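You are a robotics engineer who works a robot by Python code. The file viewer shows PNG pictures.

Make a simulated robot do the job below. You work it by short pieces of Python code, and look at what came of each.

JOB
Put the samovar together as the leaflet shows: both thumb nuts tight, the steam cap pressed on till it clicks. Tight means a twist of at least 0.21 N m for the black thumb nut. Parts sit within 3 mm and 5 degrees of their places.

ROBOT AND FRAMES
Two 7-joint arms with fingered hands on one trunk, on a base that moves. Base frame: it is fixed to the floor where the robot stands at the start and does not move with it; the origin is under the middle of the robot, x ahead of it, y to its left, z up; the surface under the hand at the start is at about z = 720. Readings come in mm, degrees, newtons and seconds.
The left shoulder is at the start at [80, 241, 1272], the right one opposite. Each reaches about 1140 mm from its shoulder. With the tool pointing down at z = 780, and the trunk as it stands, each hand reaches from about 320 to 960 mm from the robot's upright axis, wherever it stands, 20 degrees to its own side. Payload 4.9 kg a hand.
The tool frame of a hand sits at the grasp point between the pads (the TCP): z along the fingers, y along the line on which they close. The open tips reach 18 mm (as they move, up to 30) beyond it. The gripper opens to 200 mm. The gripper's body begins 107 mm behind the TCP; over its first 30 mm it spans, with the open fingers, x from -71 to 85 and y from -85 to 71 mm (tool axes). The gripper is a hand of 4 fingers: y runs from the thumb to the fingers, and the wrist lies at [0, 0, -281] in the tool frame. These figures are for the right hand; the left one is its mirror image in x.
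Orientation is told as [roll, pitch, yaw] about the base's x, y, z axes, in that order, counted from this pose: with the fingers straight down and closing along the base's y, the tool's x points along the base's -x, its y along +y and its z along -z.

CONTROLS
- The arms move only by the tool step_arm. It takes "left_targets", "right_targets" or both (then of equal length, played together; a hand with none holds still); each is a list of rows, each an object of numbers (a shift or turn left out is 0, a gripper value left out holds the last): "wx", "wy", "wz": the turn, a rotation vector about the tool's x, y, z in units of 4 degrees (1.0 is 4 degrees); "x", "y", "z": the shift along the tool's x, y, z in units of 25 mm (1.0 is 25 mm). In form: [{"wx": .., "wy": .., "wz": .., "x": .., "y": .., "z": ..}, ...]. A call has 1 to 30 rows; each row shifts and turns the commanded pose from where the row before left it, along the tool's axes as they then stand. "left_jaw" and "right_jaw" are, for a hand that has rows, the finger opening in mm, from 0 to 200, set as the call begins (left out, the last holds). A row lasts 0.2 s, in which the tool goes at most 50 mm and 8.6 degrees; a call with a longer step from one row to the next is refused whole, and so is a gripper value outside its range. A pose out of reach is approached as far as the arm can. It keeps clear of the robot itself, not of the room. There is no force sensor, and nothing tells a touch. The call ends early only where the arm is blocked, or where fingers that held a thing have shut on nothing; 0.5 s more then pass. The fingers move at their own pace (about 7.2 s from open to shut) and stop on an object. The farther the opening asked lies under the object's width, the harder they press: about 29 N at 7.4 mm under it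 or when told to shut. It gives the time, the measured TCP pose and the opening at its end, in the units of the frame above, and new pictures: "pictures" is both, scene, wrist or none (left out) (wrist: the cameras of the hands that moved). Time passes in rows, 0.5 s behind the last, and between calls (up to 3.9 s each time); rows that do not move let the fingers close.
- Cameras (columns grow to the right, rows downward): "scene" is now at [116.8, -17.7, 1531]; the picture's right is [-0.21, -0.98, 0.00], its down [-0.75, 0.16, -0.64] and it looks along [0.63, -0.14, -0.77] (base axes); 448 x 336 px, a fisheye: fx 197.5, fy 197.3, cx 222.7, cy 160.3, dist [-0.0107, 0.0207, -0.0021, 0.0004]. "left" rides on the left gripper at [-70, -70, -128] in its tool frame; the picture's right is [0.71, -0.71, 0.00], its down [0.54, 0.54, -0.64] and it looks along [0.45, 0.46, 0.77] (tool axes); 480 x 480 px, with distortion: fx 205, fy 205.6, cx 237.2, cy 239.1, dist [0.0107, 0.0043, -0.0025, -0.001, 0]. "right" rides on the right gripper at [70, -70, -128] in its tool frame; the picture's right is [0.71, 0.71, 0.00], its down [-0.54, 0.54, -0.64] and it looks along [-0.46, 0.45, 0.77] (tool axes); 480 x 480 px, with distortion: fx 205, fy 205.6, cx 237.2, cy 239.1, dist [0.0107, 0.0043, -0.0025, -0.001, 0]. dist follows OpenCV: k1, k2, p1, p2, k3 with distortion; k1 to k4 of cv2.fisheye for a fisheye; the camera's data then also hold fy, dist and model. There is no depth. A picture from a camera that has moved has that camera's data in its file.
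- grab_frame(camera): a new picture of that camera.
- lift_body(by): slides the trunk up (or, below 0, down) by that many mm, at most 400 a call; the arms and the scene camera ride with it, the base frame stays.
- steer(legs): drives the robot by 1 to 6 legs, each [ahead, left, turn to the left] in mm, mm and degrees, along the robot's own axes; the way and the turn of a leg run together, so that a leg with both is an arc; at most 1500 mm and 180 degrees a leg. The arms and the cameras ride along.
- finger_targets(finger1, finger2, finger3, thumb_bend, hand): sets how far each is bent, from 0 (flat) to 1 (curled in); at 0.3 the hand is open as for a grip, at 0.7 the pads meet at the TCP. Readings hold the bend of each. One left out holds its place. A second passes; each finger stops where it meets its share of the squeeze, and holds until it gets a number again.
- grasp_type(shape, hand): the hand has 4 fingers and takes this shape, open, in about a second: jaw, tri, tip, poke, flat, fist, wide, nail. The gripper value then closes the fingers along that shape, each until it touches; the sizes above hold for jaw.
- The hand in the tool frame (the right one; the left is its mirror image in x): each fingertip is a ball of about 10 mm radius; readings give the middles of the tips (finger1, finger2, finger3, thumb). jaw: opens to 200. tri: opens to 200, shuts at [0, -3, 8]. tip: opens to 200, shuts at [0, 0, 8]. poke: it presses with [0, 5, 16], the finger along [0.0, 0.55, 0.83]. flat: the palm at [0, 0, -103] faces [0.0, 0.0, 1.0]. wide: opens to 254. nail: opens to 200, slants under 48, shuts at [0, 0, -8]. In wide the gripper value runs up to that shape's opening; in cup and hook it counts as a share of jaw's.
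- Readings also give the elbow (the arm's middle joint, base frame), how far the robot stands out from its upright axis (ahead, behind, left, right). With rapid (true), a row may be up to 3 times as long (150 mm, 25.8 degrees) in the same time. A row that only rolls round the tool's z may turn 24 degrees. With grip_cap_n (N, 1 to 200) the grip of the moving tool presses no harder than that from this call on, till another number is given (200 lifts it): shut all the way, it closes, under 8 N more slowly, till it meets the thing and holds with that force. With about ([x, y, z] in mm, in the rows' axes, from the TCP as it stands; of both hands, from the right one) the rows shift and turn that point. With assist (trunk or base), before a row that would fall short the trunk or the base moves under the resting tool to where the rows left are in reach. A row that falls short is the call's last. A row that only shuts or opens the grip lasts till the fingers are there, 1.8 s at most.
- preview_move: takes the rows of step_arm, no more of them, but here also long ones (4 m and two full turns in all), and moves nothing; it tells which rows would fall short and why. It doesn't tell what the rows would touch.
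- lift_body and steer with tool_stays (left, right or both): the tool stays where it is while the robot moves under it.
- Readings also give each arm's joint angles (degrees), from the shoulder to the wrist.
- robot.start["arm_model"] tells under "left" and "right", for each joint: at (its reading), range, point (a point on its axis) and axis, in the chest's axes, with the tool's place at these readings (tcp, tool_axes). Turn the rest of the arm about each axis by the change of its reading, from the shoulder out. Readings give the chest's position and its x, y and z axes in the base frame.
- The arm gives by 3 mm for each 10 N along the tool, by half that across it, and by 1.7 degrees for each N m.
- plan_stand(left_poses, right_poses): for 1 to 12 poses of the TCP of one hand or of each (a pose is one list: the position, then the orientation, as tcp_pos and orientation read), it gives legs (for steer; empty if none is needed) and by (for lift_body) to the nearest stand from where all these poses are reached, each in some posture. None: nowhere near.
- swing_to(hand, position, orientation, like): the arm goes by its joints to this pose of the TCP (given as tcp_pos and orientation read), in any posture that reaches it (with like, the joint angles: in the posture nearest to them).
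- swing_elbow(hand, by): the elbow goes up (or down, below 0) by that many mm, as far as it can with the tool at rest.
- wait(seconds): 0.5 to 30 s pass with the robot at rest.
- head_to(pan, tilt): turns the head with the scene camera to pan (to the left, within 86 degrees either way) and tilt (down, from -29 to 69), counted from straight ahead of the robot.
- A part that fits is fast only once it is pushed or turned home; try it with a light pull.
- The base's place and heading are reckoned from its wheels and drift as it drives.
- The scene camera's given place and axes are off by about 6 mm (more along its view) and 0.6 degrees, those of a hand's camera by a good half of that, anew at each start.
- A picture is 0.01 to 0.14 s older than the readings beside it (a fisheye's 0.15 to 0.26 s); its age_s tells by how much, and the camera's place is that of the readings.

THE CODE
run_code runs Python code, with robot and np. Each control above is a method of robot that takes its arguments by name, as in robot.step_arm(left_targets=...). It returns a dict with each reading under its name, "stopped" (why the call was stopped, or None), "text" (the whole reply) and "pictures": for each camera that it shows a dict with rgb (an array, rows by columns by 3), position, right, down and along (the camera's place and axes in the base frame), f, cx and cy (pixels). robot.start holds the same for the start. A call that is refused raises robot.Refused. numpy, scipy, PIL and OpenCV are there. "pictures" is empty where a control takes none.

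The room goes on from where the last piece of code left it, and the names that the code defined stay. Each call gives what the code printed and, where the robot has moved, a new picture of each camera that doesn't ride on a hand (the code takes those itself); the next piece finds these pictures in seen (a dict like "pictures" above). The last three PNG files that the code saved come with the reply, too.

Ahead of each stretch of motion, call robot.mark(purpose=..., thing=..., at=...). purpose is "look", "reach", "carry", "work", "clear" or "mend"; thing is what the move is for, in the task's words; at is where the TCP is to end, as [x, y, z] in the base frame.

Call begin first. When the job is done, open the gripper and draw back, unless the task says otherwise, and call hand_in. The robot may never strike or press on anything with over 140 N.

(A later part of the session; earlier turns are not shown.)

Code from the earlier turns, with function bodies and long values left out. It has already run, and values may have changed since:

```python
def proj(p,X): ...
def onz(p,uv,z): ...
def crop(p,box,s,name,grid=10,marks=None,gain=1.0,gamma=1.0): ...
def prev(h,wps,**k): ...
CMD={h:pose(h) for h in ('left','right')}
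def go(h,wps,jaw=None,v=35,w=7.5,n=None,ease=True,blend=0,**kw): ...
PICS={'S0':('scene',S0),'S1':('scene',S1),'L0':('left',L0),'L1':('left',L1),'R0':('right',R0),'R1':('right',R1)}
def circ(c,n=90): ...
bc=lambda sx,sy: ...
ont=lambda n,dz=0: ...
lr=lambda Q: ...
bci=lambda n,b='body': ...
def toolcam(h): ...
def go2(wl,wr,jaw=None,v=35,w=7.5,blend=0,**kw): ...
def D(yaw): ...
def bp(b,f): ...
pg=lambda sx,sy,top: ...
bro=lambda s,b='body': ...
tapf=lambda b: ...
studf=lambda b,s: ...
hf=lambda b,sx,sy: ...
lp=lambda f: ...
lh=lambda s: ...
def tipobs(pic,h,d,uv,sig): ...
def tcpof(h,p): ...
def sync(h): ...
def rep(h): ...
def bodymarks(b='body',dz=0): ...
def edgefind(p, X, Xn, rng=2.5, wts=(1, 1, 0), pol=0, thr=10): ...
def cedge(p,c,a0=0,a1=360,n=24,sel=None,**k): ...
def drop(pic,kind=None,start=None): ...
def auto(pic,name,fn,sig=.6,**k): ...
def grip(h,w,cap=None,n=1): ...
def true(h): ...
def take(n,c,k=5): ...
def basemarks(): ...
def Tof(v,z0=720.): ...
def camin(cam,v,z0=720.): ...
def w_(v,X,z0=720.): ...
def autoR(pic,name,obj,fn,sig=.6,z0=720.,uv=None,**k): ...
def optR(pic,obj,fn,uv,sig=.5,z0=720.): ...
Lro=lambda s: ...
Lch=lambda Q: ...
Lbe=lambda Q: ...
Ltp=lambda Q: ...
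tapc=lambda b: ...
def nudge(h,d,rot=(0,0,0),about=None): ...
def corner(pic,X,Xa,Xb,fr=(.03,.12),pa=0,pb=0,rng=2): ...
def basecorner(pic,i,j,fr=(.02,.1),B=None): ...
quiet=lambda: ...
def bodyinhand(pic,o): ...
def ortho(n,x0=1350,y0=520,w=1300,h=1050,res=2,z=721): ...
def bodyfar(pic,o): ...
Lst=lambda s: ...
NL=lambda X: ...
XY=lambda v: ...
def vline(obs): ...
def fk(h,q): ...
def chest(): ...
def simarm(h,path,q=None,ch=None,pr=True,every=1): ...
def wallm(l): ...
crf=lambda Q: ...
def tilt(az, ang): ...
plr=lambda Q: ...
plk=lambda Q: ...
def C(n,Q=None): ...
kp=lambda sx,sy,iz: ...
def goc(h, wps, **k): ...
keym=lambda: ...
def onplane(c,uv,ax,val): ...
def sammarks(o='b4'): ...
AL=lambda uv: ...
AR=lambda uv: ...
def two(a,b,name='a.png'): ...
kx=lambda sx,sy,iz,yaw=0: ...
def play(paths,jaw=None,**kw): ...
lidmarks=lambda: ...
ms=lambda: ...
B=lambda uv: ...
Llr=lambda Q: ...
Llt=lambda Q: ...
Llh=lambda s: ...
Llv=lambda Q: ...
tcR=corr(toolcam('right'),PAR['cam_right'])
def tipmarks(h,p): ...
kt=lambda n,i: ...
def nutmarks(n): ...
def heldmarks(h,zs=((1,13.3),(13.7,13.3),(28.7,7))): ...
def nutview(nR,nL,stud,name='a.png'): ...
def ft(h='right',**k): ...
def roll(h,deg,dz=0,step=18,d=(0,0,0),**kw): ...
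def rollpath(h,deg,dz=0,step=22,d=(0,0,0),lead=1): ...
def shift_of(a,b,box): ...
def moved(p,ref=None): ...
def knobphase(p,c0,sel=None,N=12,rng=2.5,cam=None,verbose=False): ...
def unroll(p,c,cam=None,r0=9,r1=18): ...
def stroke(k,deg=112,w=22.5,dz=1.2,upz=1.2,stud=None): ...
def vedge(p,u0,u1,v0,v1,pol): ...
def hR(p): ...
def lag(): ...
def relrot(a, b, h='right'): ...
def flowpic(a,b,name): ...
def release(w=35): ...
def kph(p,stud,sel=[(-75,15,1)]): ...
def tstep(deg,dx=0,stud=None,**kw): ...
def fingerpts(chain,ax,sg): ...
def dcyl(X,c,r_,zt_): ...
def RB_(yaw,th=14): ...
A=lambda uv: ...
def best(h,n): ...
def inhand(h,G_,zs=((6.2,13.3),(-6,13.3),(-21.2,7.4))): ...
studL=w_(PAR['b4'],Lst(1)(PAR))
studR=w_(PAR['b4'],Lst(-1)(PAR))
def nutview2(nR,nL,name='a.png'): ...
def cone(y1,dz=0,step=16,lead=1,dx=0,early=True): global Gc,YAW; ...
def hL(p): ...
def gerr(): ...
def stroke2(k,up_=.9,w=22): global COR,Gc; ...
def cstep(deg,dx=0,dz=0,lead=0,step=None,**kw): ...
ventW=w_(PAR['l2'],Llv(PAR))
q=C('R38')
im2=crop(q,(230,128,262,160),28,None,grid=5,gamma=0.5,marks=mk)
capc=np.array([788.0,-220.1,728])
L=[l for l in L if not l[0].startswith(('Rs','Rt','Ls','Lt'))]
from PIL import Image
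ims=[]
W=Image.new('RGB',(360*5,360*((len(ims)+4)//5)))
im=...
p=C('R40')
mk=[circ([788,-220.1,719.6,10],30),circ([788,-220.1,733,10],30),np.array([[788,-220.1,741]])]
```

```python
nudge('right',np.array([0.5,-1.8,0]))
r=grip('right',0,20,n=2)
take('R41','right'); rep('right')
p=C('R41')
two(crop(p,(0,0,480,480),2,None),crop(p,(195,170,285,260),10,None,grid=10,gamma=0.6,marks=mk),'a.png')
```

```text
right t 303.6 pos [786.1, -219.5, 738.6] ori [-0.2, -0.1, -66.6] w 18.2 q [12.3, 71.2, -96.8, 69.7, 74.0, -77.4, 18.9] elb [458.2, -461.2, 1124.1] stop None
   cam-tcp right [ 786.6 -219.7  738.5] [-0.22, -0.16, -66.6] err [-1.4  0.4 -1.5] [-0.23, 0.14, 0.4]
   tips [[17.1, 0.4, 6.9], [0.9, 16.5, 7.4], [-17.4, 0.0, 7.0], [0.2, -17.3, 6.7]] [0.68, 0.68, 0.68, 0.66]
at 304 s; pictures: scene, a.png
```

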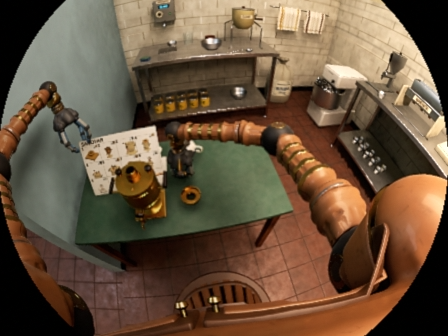

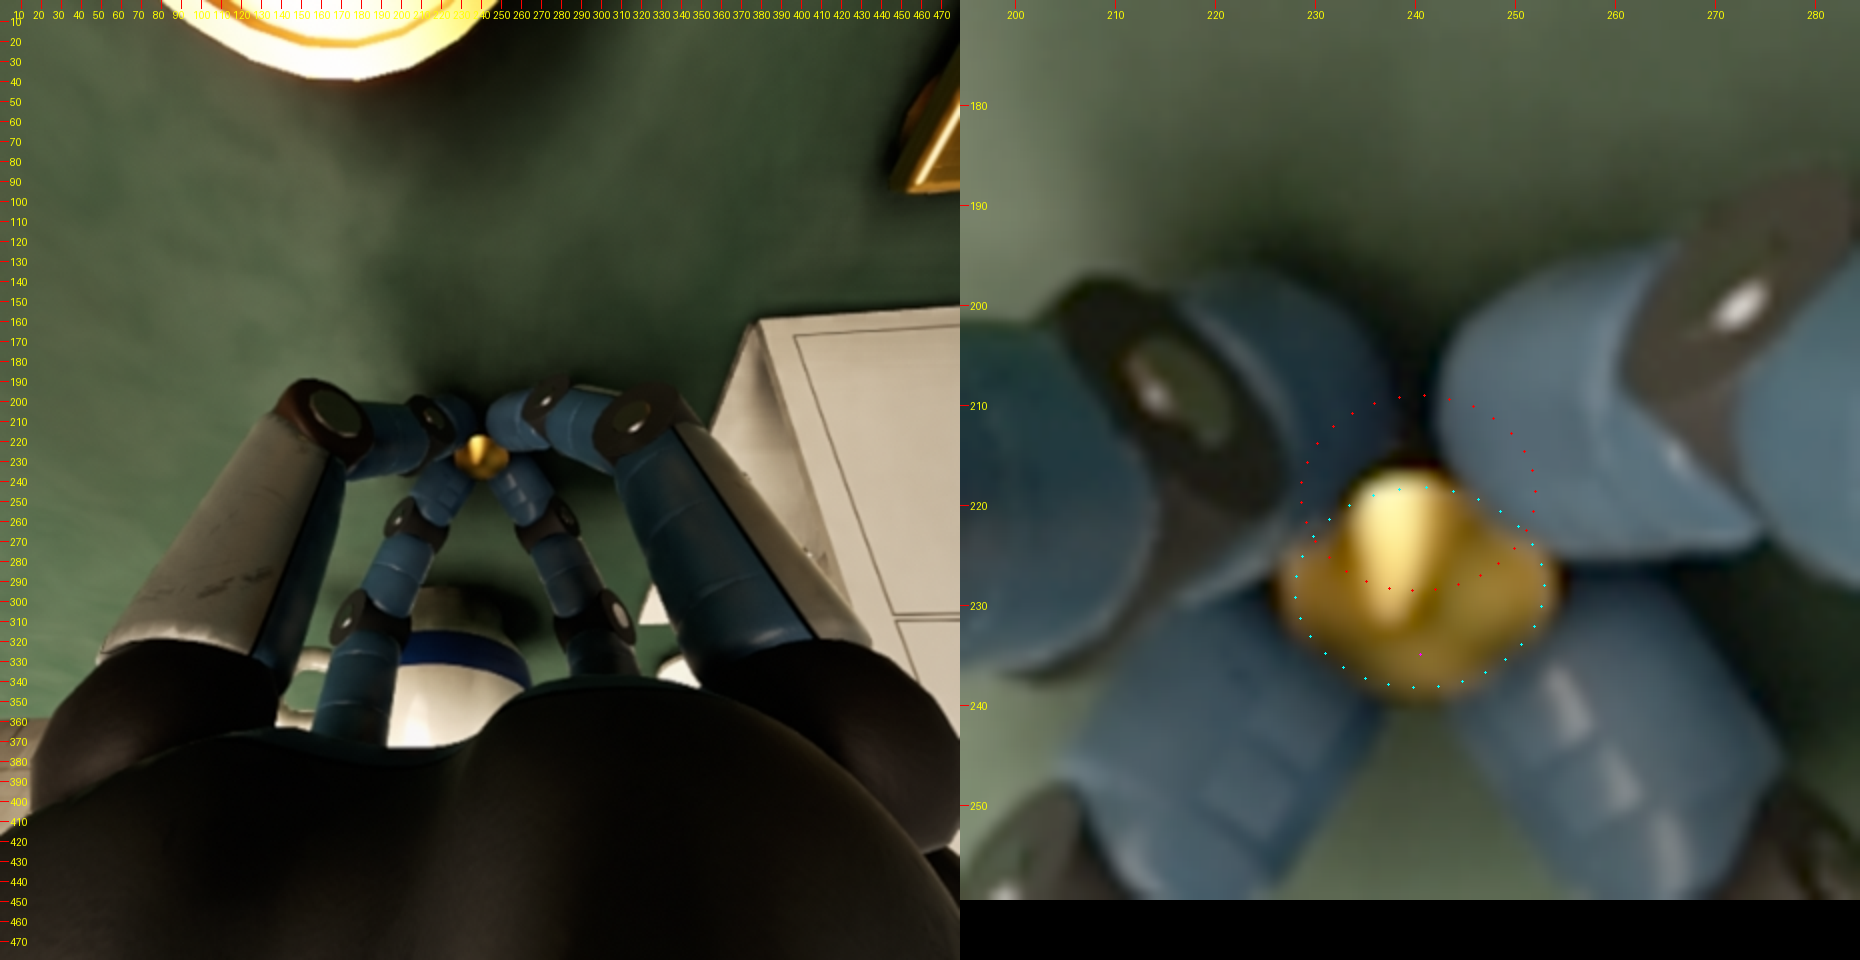

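```python
robot.mark(purpose="carry",thing="steam cap",at=[645.3,22.2,979])
sync('right')
t0=CMD['right'][0]
wps=[(t0+np.array([0,0,60]),None),(XY((760,25,960)),D(-66)),(XY((640,90,1040)),D(-65)),(np.array([645.3,22.2,1040]),D(-63.9))]
print(prev('right',wps,v=36,blend=40))
r=go('right',wps,v=36,blend=40)
take('R42','right');take('L40','left'); rep('right')
p=C('R42');q=C('L40')
mk=[circ([ventW[0],ventW[1],ventW[2],5.5],24),circ([700.3,3.4,1005.3,22],40)]
two(crop(p,(180,140,300,260),8,None,grid=10,gamma=0.7,marks=mk),crop(q,(200,260,320,380),8,None,grid=10,gamma=0.7,marks=mk),'a.png')
crop(p,(0,0,480,480),2,'b.png')
```

```text
17 every row is in reach
right fingertips at the last pose, as now bent (base frame): [[637.0, 38.0, 1032.0], [659.0, 31.0, 1032.0], [652.0, 7.0, 1032.0], [629.0, 15.0, 1032.0]]
None
right t 307.5 pos [642.5, 21.3, 1040.5] ori [0.2, 0.0, -64.2] w 18.1 q [-0.9, 89.6, -83.1, 95.7, 89.8, -96.6, 52.5] elb [511.6, -373.9, 1275.3] stop None
   err [-2.8 -0.9  0.5] [ 0.1 -0.2 -0.3]
   cam-tcp right [ 642.8   22.  1041.1] [0.22, 0.0, -64.14] err [-2.5 -0.2  1.1] [0.1, -0.2, -0.24]
   tips [[17.1, 0.4, 6.9], [-1.0, 17.4, 7.1], [-17.4, 0.0, 7.0], [0.2, -17.3, 6.7]] [0.68, 0.68, 0.67, 0.66]
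at 307 s; pictures: scene, a.png, b.png
```

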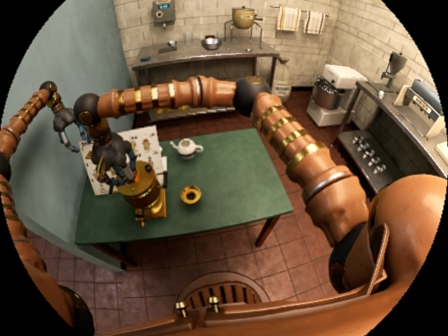

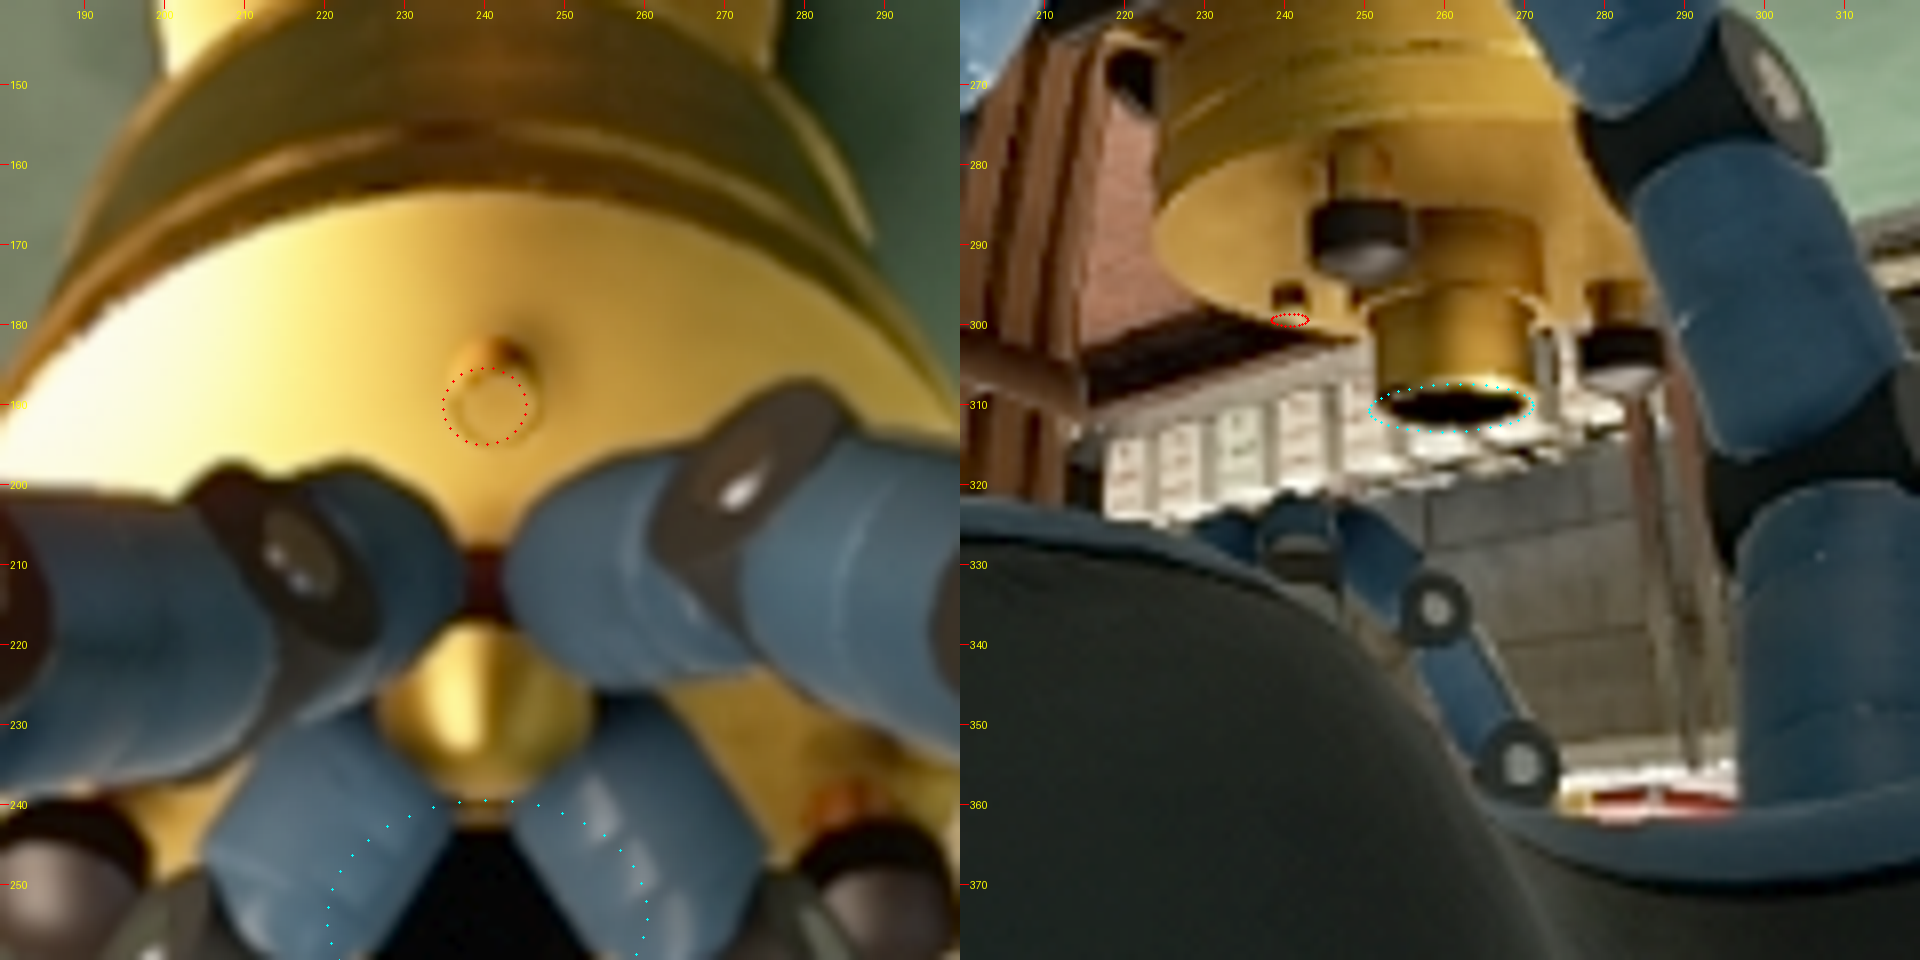

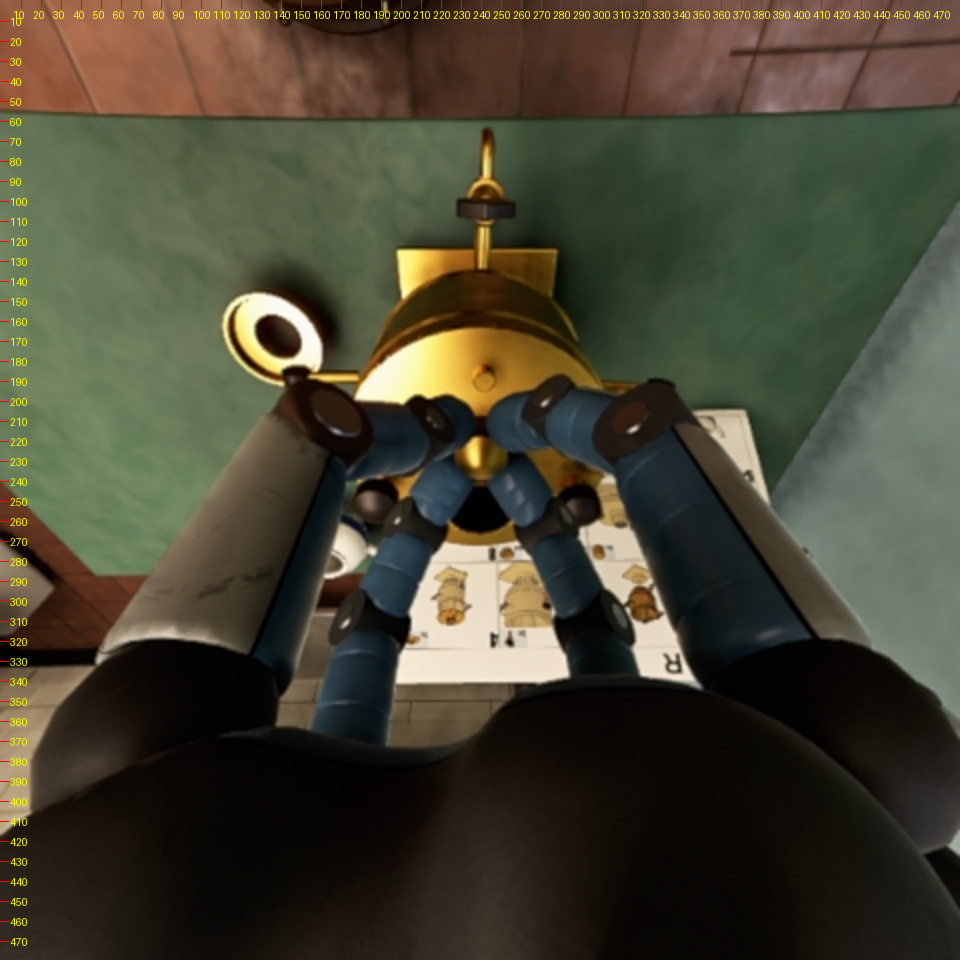

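```python
p=C('R42')
vt=onz(p,(241.1,190.7),967.6);print('vent',vt)
tt,RR=true('right');print(tt)
print('vent in tool',RR.T@(vt-tt))
# cap in tool frame
tc=dict(tcR); tc['rgb']=p['rgb']
a1=onplane(tc,(226.2,228.2),2,5.5);a2=onplane(tc,(254,228.2),2,5.5);b1=onplane(tc,(240,217),2,5.5);b2=onplane(tc,(240,239.6),2,5.5)
print(a1,a2,b1,b2,(a1+a2)/2,(b1+b2)/2,np.linalg.norm(a1-a2),np.linalg.norm(b1-b2))
print('near bottom',[onplane(tc,(240,207.8),2,z) for z in (18,19,20)])
mk=[circ([0,0,5.5,11.3],30),circ([0,0,18.9,9.3],30),np.array([[0,0,-2.5]])]
lidm=[circ([700.3,3.4,959.4,r_],120) for r_ in (80,)]
two(crop(tc,(210,195,270,255),16,None,grid=5,gamma=0.7,marks=mk),crop(p,(160,130,320,290),6,None,grid=10,gamma=0.7,marks=lidm+[circ([*studR[:2],984,13.4],30),circ([*studL[:2],984,13.4],30),circ([700.3,3.4,1005.3,18.7],40)]),'a.png')
```

```text
vent [646.   23.1 967.6]
[ 642.8   22.  1041.1]
vent in tool [-0.4  3.  73.5]
[-8.5 -7.3  5.5] [7.3 8.5 5.5] [ 6.8 -7.1  5.5] [-9.   9.   5.5] [-0.6  0.6  5.5] [-1.1  1.   5.5] 22.325460432268272 22.639414298875376
near bottom [array([ 7.3, -7.4, 18. ]), array([ 6.9, -7. , 19. ]), array([ 6.5, -6.5, 20. ])]
at 307 s; pictures: a.png
```

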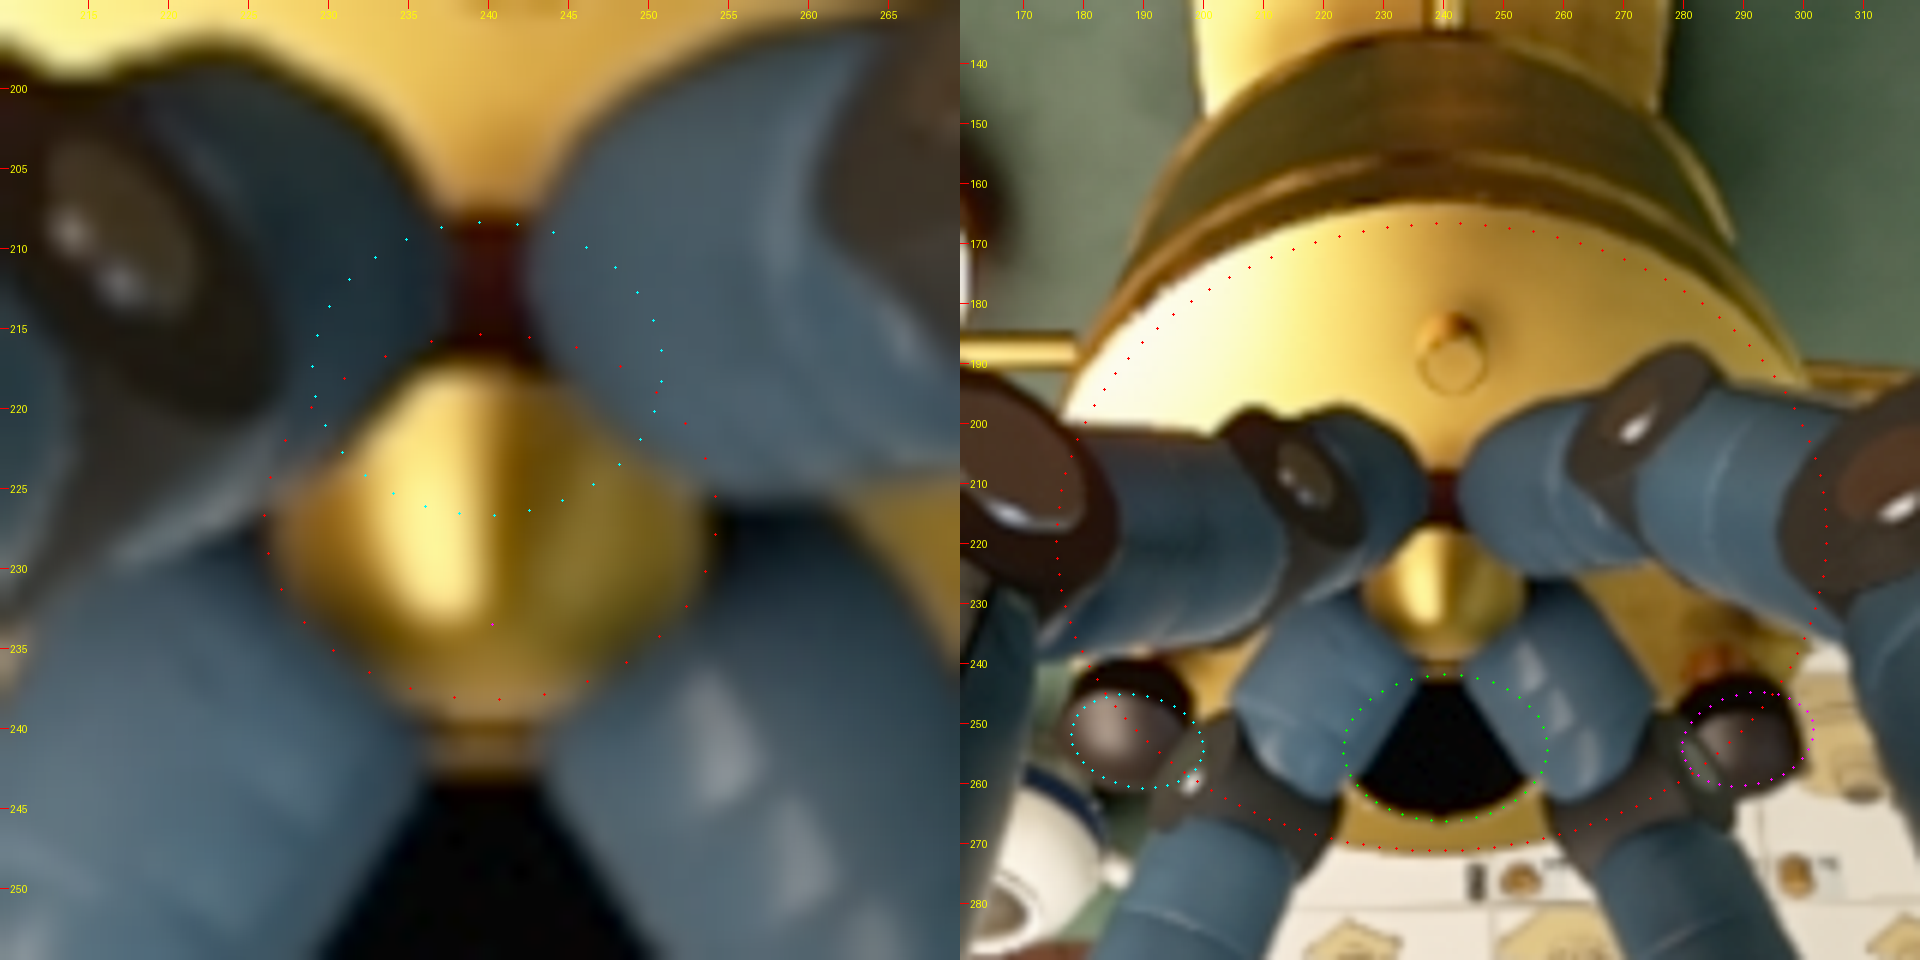

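```python
sync('right')
vW=np.array([645.8,22.8,967.6])
r=go('right',[(np.array([vW[0],vW[1],1025]),D(-63.9)),(np.array([vW[0],vW[1],993]),D(-63.9))],v=14)
take('R43','right');take('L41','left'); rep('right')
p=C('R43');q=C('L41')
mk=[circ([vW[0],vW[1],967.6,5.5],24),circ([vW[0],vW[1],959.4,5.5],24),circ([700.3,3.4,959.4,84],120),circ([*studR[:2],984,13.4],30),circ([*studL[:2],984,13.4],30),circ([700.3,3.4,1005.3,18.7],40)]
two(crop(p,(210,175,270,235),16,None,grid=5,gamma=0.7,marks=mk),crop(q,(215,275,275,335),16,None,grid=5,gamma=0.7,marks=mk),'a.png')
crop(p,(140,140,340,340),5,'b.png',marks=mk)
```

```text
right t 309.1 pos [647.3, 22.5, 991.8] ori [0.2, 0.0, -64.2] w 18.1 q [-0.9, 86.3, -86.1, 95.3, 86.1, -94.0, 51.9] elb [513.0, -373.6, 1245.7] stop None
   err [ 1.5 -0.3 -1.2] [ 0.1 -0.2 -0.3]
   cam-tcp right [647.6  23.6 992.4] [0.26, 0.0, -64.16] err [ 1.8  0.8 -0.6] [0.11, -0.23, -0.26]
   tips [[17.1, 0.4, 6.9], [-1.0, 17.4, 7.1], [-17.4, 0.0, 7.0], [0.2, -17.3, 6.7]] [0.68, 0.68, 0.67, 0.66]
at 309 s; pictures: scene, a.png, b.png
```

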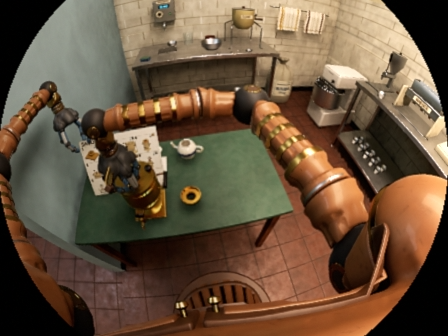

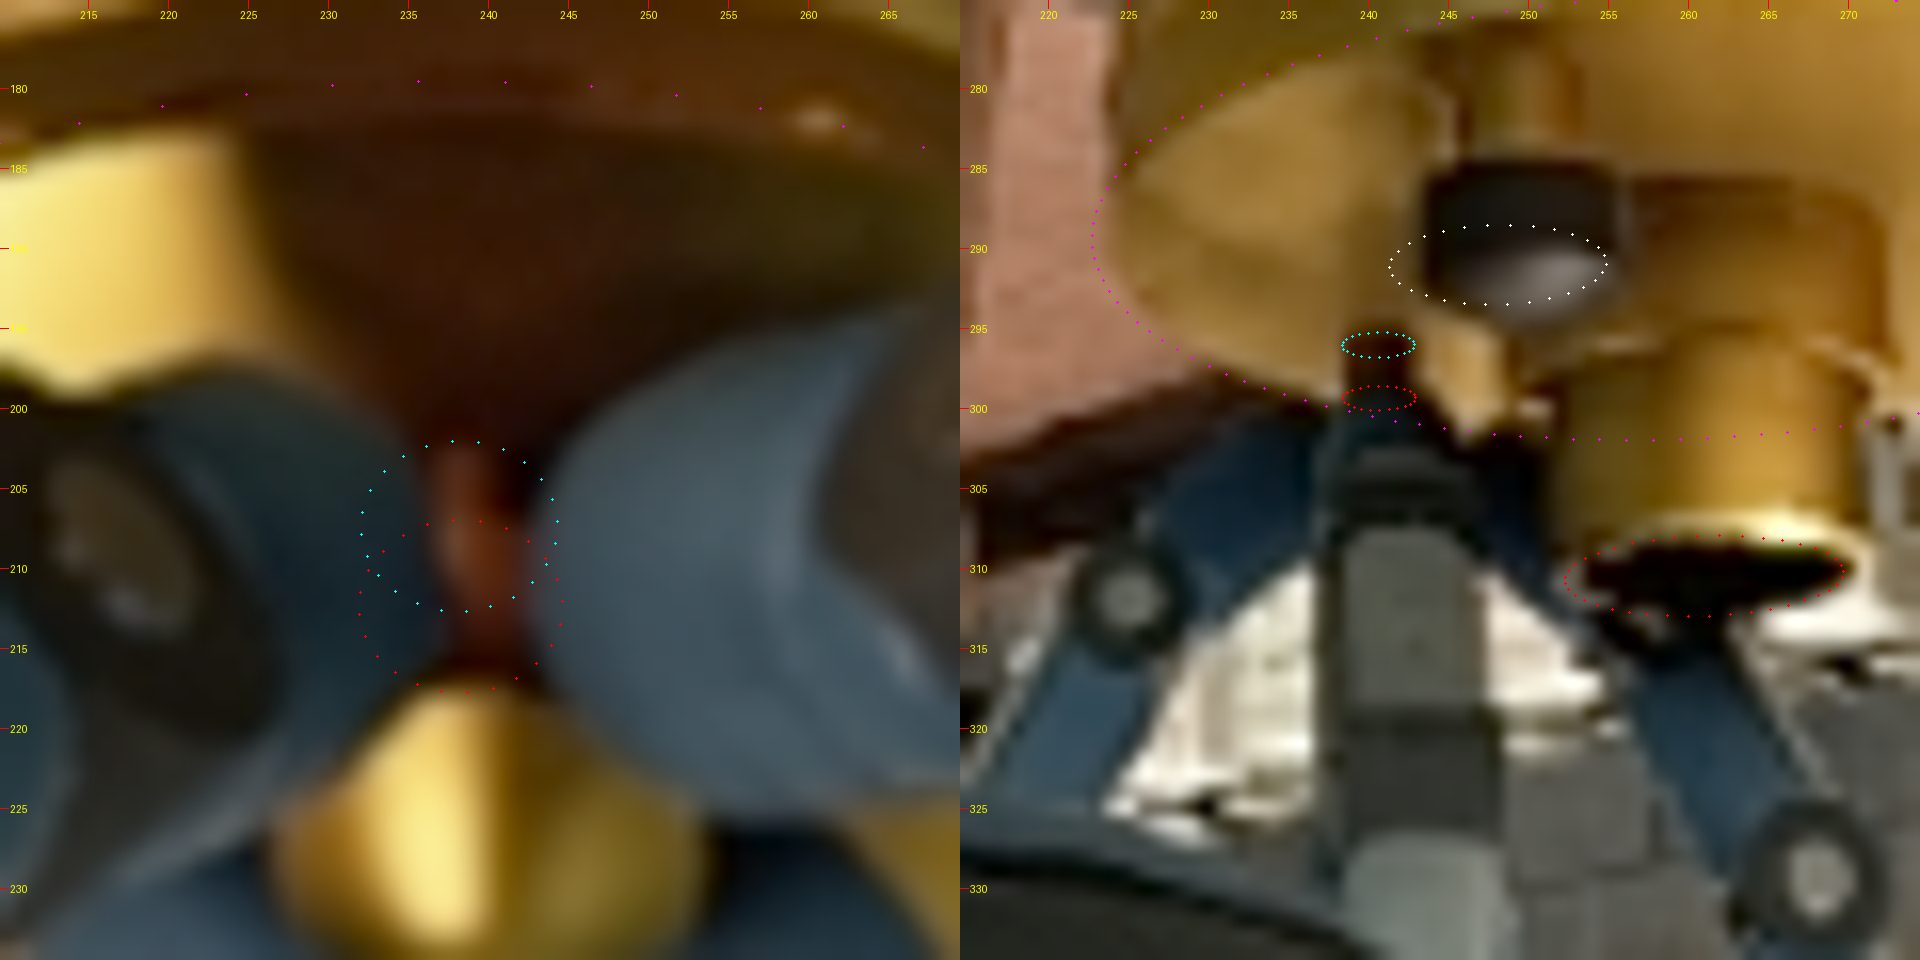

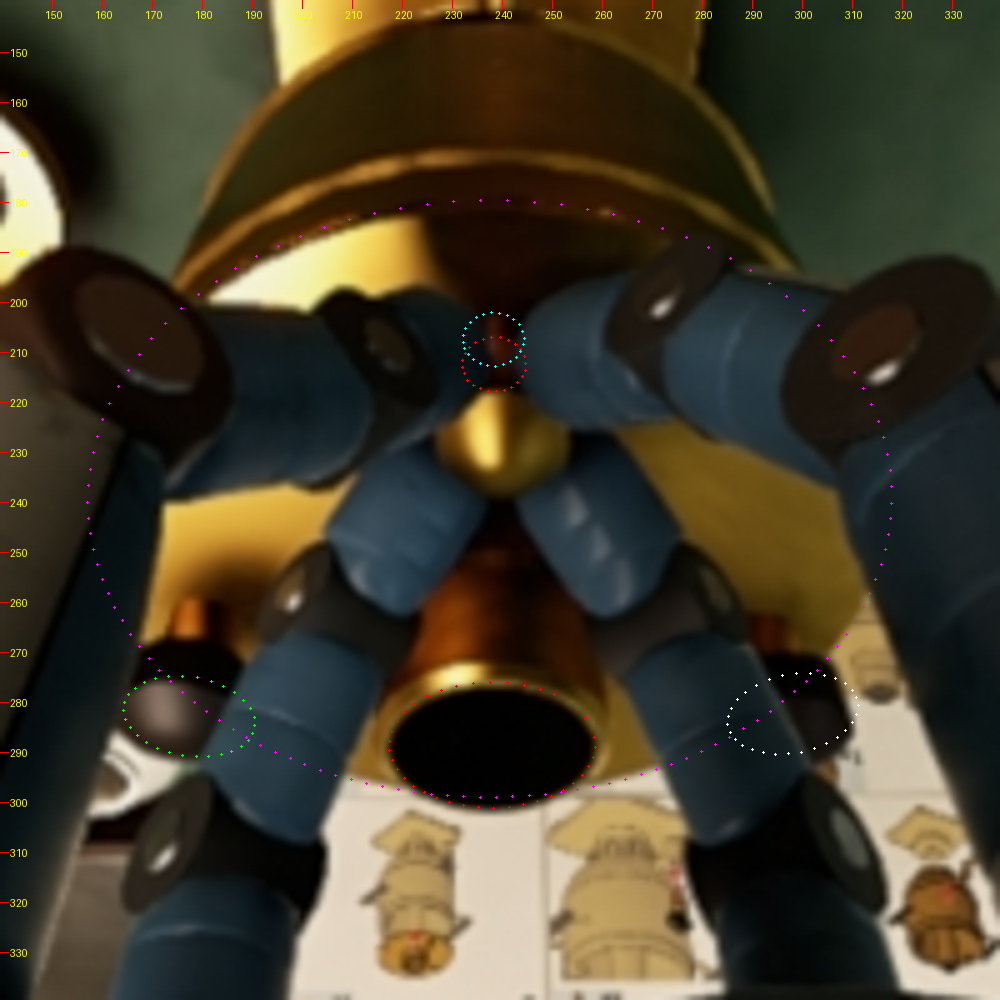

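```python
nudge('right',np.array([-1.8,-0.8,-3.5]))
take('R44','right');take('L42','left'); rep('right')
p=C('R44');q=C('L42')
two(crop(p,(210,175,270,235),16,None,grid=5,gamma=0.55,marks=mk),crop(p,(205,245,275,315),14,None,grid=5,gamma=0.7,marks=mk),'a.png')
print(shift_of('L39','L42',(243,283,273,297)) if 0 else '')
```

```text
cam-tcp right [647.6  23.6 992.4] [0.26, 0.0, -64.16] err [ 1.8  0.8 -0.6] [0.11, -0.23, -0.26]
   tips [[17.1, 0.4, 6.9], [-1.0, 17.4, 7.1], [-17.4, 0.0, 7.0], [0.2, -17.3, 6.7]] [0.68, 0.68, 0.67, 0.66]
at 309 s; pictures: a.png
```

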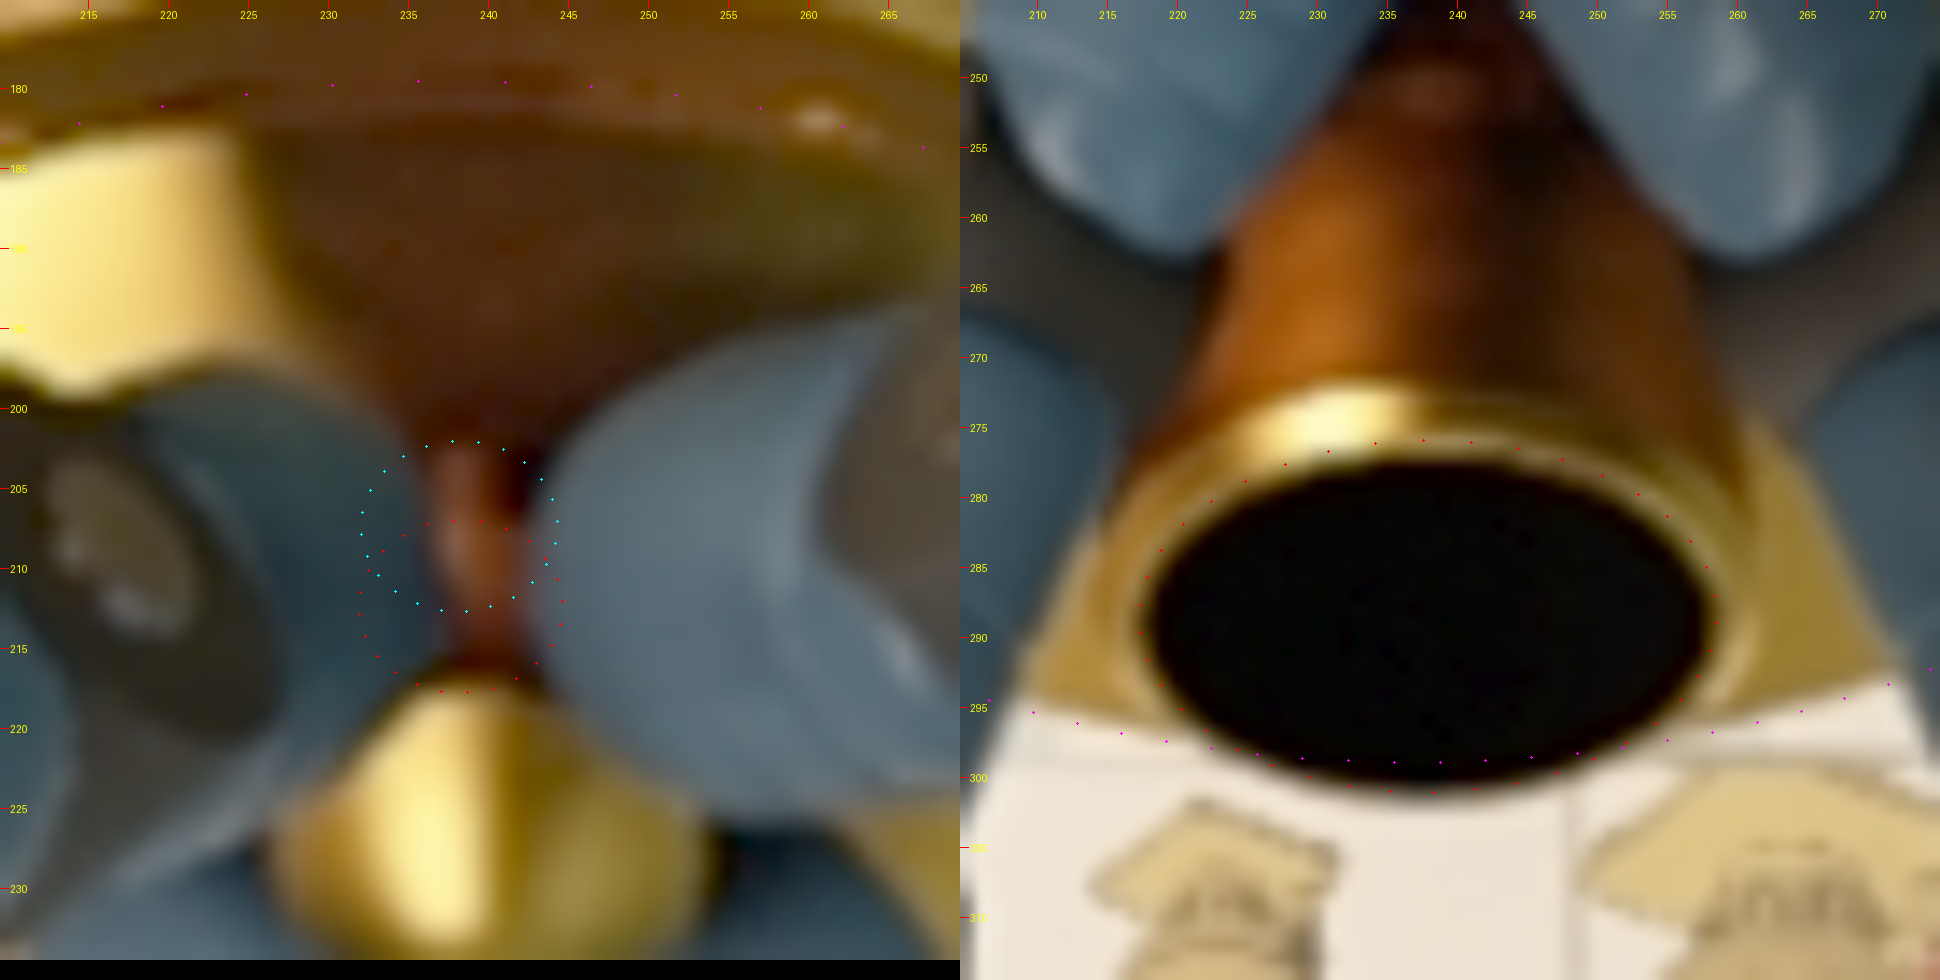

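```python
print(CMD['right'][0]); print(nudge('right',np.array([-1.8,-0.8,-3.5]))); print(CMD['right'][0])
import dis
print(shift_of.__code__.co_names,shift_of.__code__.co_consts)
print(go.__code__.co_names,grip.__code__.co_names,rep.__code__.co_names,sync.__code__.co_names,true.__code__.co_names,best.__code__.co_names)
```

```text
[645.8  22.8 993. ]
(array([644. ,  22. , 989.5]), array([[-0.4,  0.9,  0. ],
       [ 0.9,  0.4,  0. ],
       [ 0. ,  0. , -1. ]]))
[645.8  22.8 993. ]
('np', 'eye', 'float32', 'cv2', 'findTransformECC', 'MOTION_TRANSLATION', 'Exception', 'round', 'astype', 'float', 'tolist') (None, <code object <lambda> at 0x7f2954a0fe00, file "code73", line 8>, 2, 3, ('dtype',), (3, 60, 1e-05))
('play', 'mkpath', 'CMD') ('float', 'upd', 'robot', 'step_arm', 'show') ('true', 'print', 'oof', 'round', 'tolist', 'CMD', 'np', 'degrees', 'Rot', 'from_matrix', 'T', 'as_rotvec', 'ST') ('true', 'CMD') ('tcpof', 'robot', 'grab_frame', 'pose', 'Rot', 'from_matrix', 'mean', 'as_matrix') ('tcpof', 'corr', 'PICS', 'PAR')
at 309 s; pictures: none, as the robot has not moved
```

```python
r=go('right',[nudge('right',np.array([-1.7,-0.7,-3.5]))],n=2)
take('R44','right');take('L42','left'); rep('right')
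p=C('R44');q=C('L42')
two(crop(p,(210,175,270,235),16,None,grid=5,gamma=0.55,marks=mk),crop(p,(205,245,275,315),14,None,grid=5,gamma=0.7,marks=mk),'a.png')
try: print(shift_of(PICS['L40'],PICS['L42'],(225,240,275,295)))
except Exception as e:
    print(e); print(shift_of('L40','L42',(225,240,275,295)))
```

```text
right t 309.7 pos [644.1, 24.2, 988.1] ori [0.3, 0.1, -64.2] w 18.1 q [-0.7, 85.9, -86.3, 95.8, 85.8, -93.7, 52.1] elb [508.6, -374.0, 1242.7] stop None
   err [ 0.   2.1 -1.4] [ 0.2 -0.2 -0.3]
   cam-tcp right [645.2  23.4 988.1] [0.31, 0.09, -64.18] err [ 1.1  1.3 -1.4] [0.21, -0.24, -0.28]
   tips [[17.1, 0.4, 6.9], [-1.0, 17.4, 7.1], [-17.4, 0.0, 7.0], [0.2, -17.3, 6.7]] [0.68, 0.68, 0.67, 0.66]
None
at 310 s; pictures: scene, a.png
```

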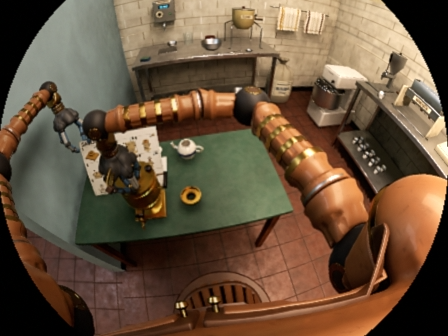

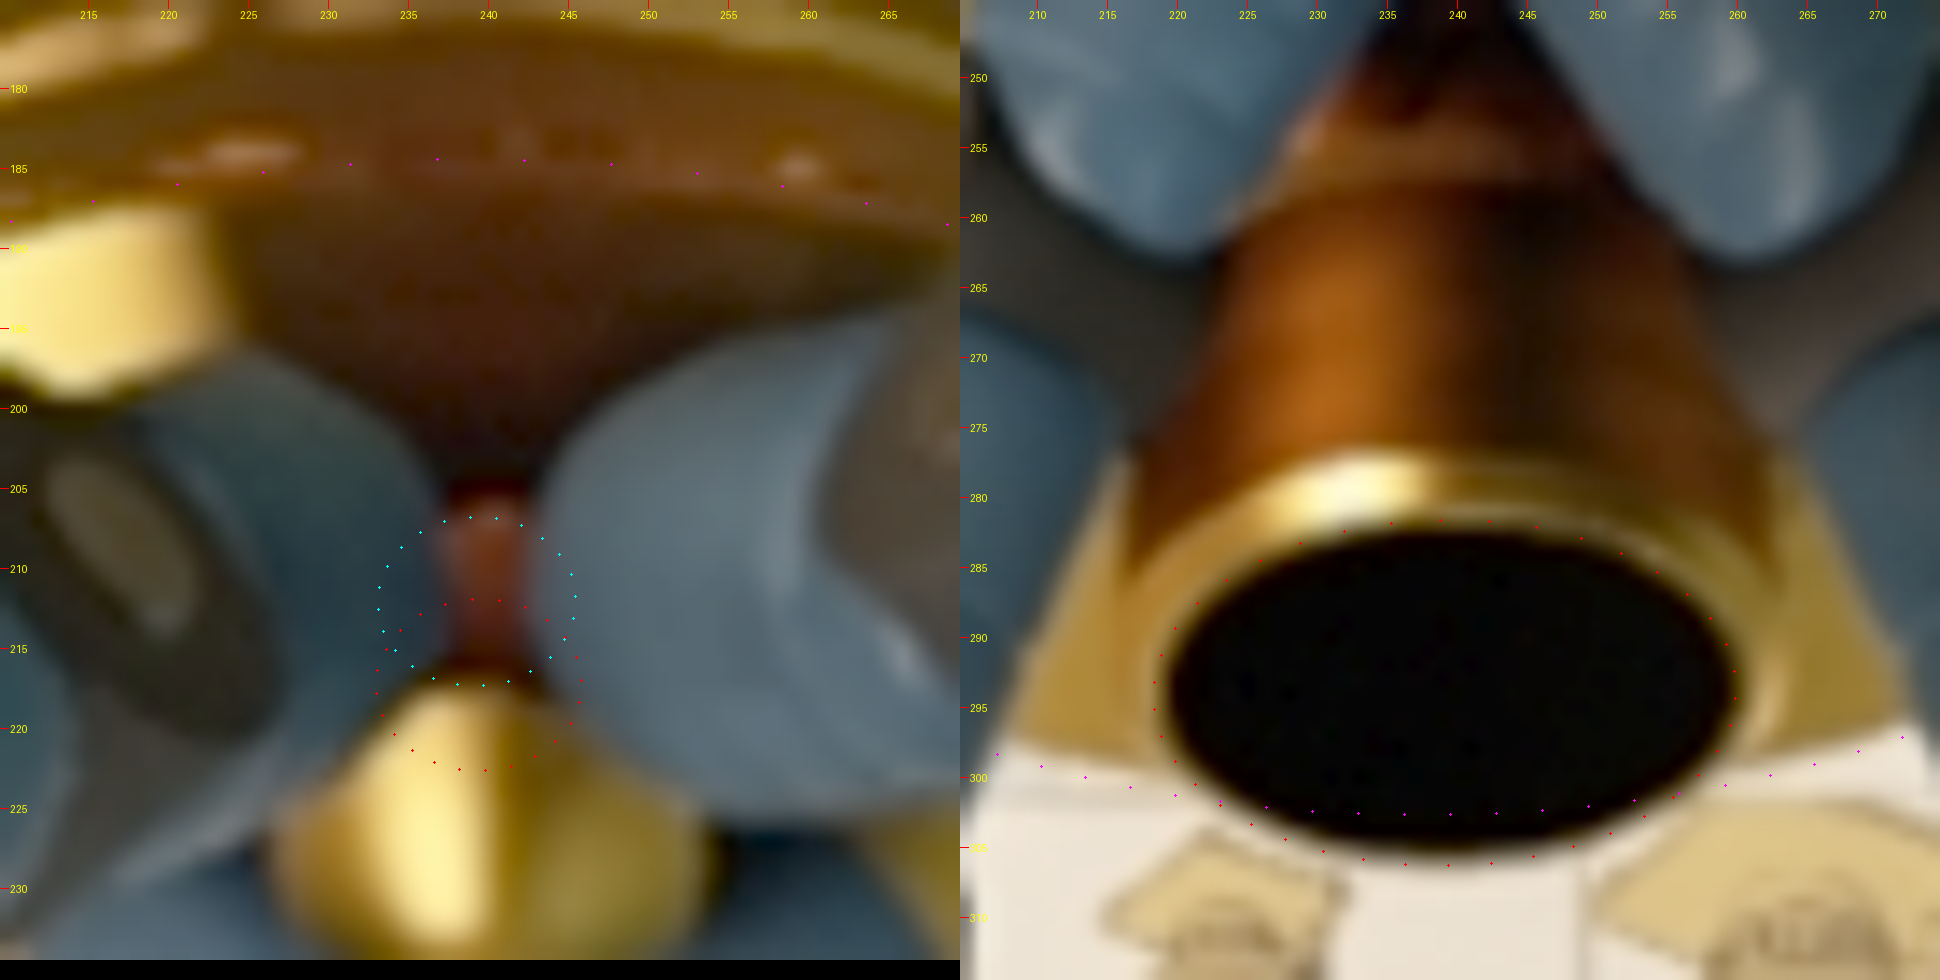

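```python
import cv2
def shf(a,b,box):
    x0,y0,x1,y1=box
    g=lambda n: cv2.GaussianBlur(cv2.cvtColor(np.array(PICS[n]['rgb']).astype(np.float32),cv2.COLOR_RGB2GRAY),(0,0),0.8)[y0:y1,x0:x1]
    M=np.eye(2,3,dtype=np.float32)
    try:
        cc,M=cv2.findTransformECC(g(a),g(b),M,cv2.MOTION_TRANSLATION,(3,80,1e-5))
        return np.round(M[:,2].astype(float),2).tolist(),round(cc,3)
    except Exception as e: return None
robot.mark(purpose="work",thing="steam cap",at=[645.5,23,978])
r=go('right',[nudge('right',np.array([0,0,-11.0]))],n=6)
take('R45','right');take('L43','left'); rep('right')
print(shf('L42','L43',(250,300,280,316)),shf('L42','L43',(240,280,260,294)))
p=C('R45');q=C('L43')
two(crop(p,(190,175,290,325),7,None,grid=10,gamma=0.6,marks=mk),crop(q,(215,275,275,335),16,None,grid=5,gamma=0.6,marks=mk),'a.png')
```

```text
right t 311.0 pos [646.0, 24.1, 979.0] ori [0.5, 0.3, -64.1] w 18.2 q [-0.6, 85.2, -86.7, 95.8, 84.9, -93.2, 52.0] elb [509.7, -373.8, 1242.1] stop None
   err [1.9 2.  0.5] [ 0.5 -0.3 -0.2]
   cam-tcp right [646.5  23.8 979.5] [0.45, 0.24, -64.09] err [2.4 1.7 1. ] [0.41, -0.3, -0.19]
   tips [[17.1, 0.4, 6.9], [0.6, 16.8, 6.3], [-17.4, 0.0, 7.0], [0.2, -17.3, 6.7]] [0.68, 0.68, 0.68, 0.66]
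None None
at 311 s; pictures: scene, a.png
```

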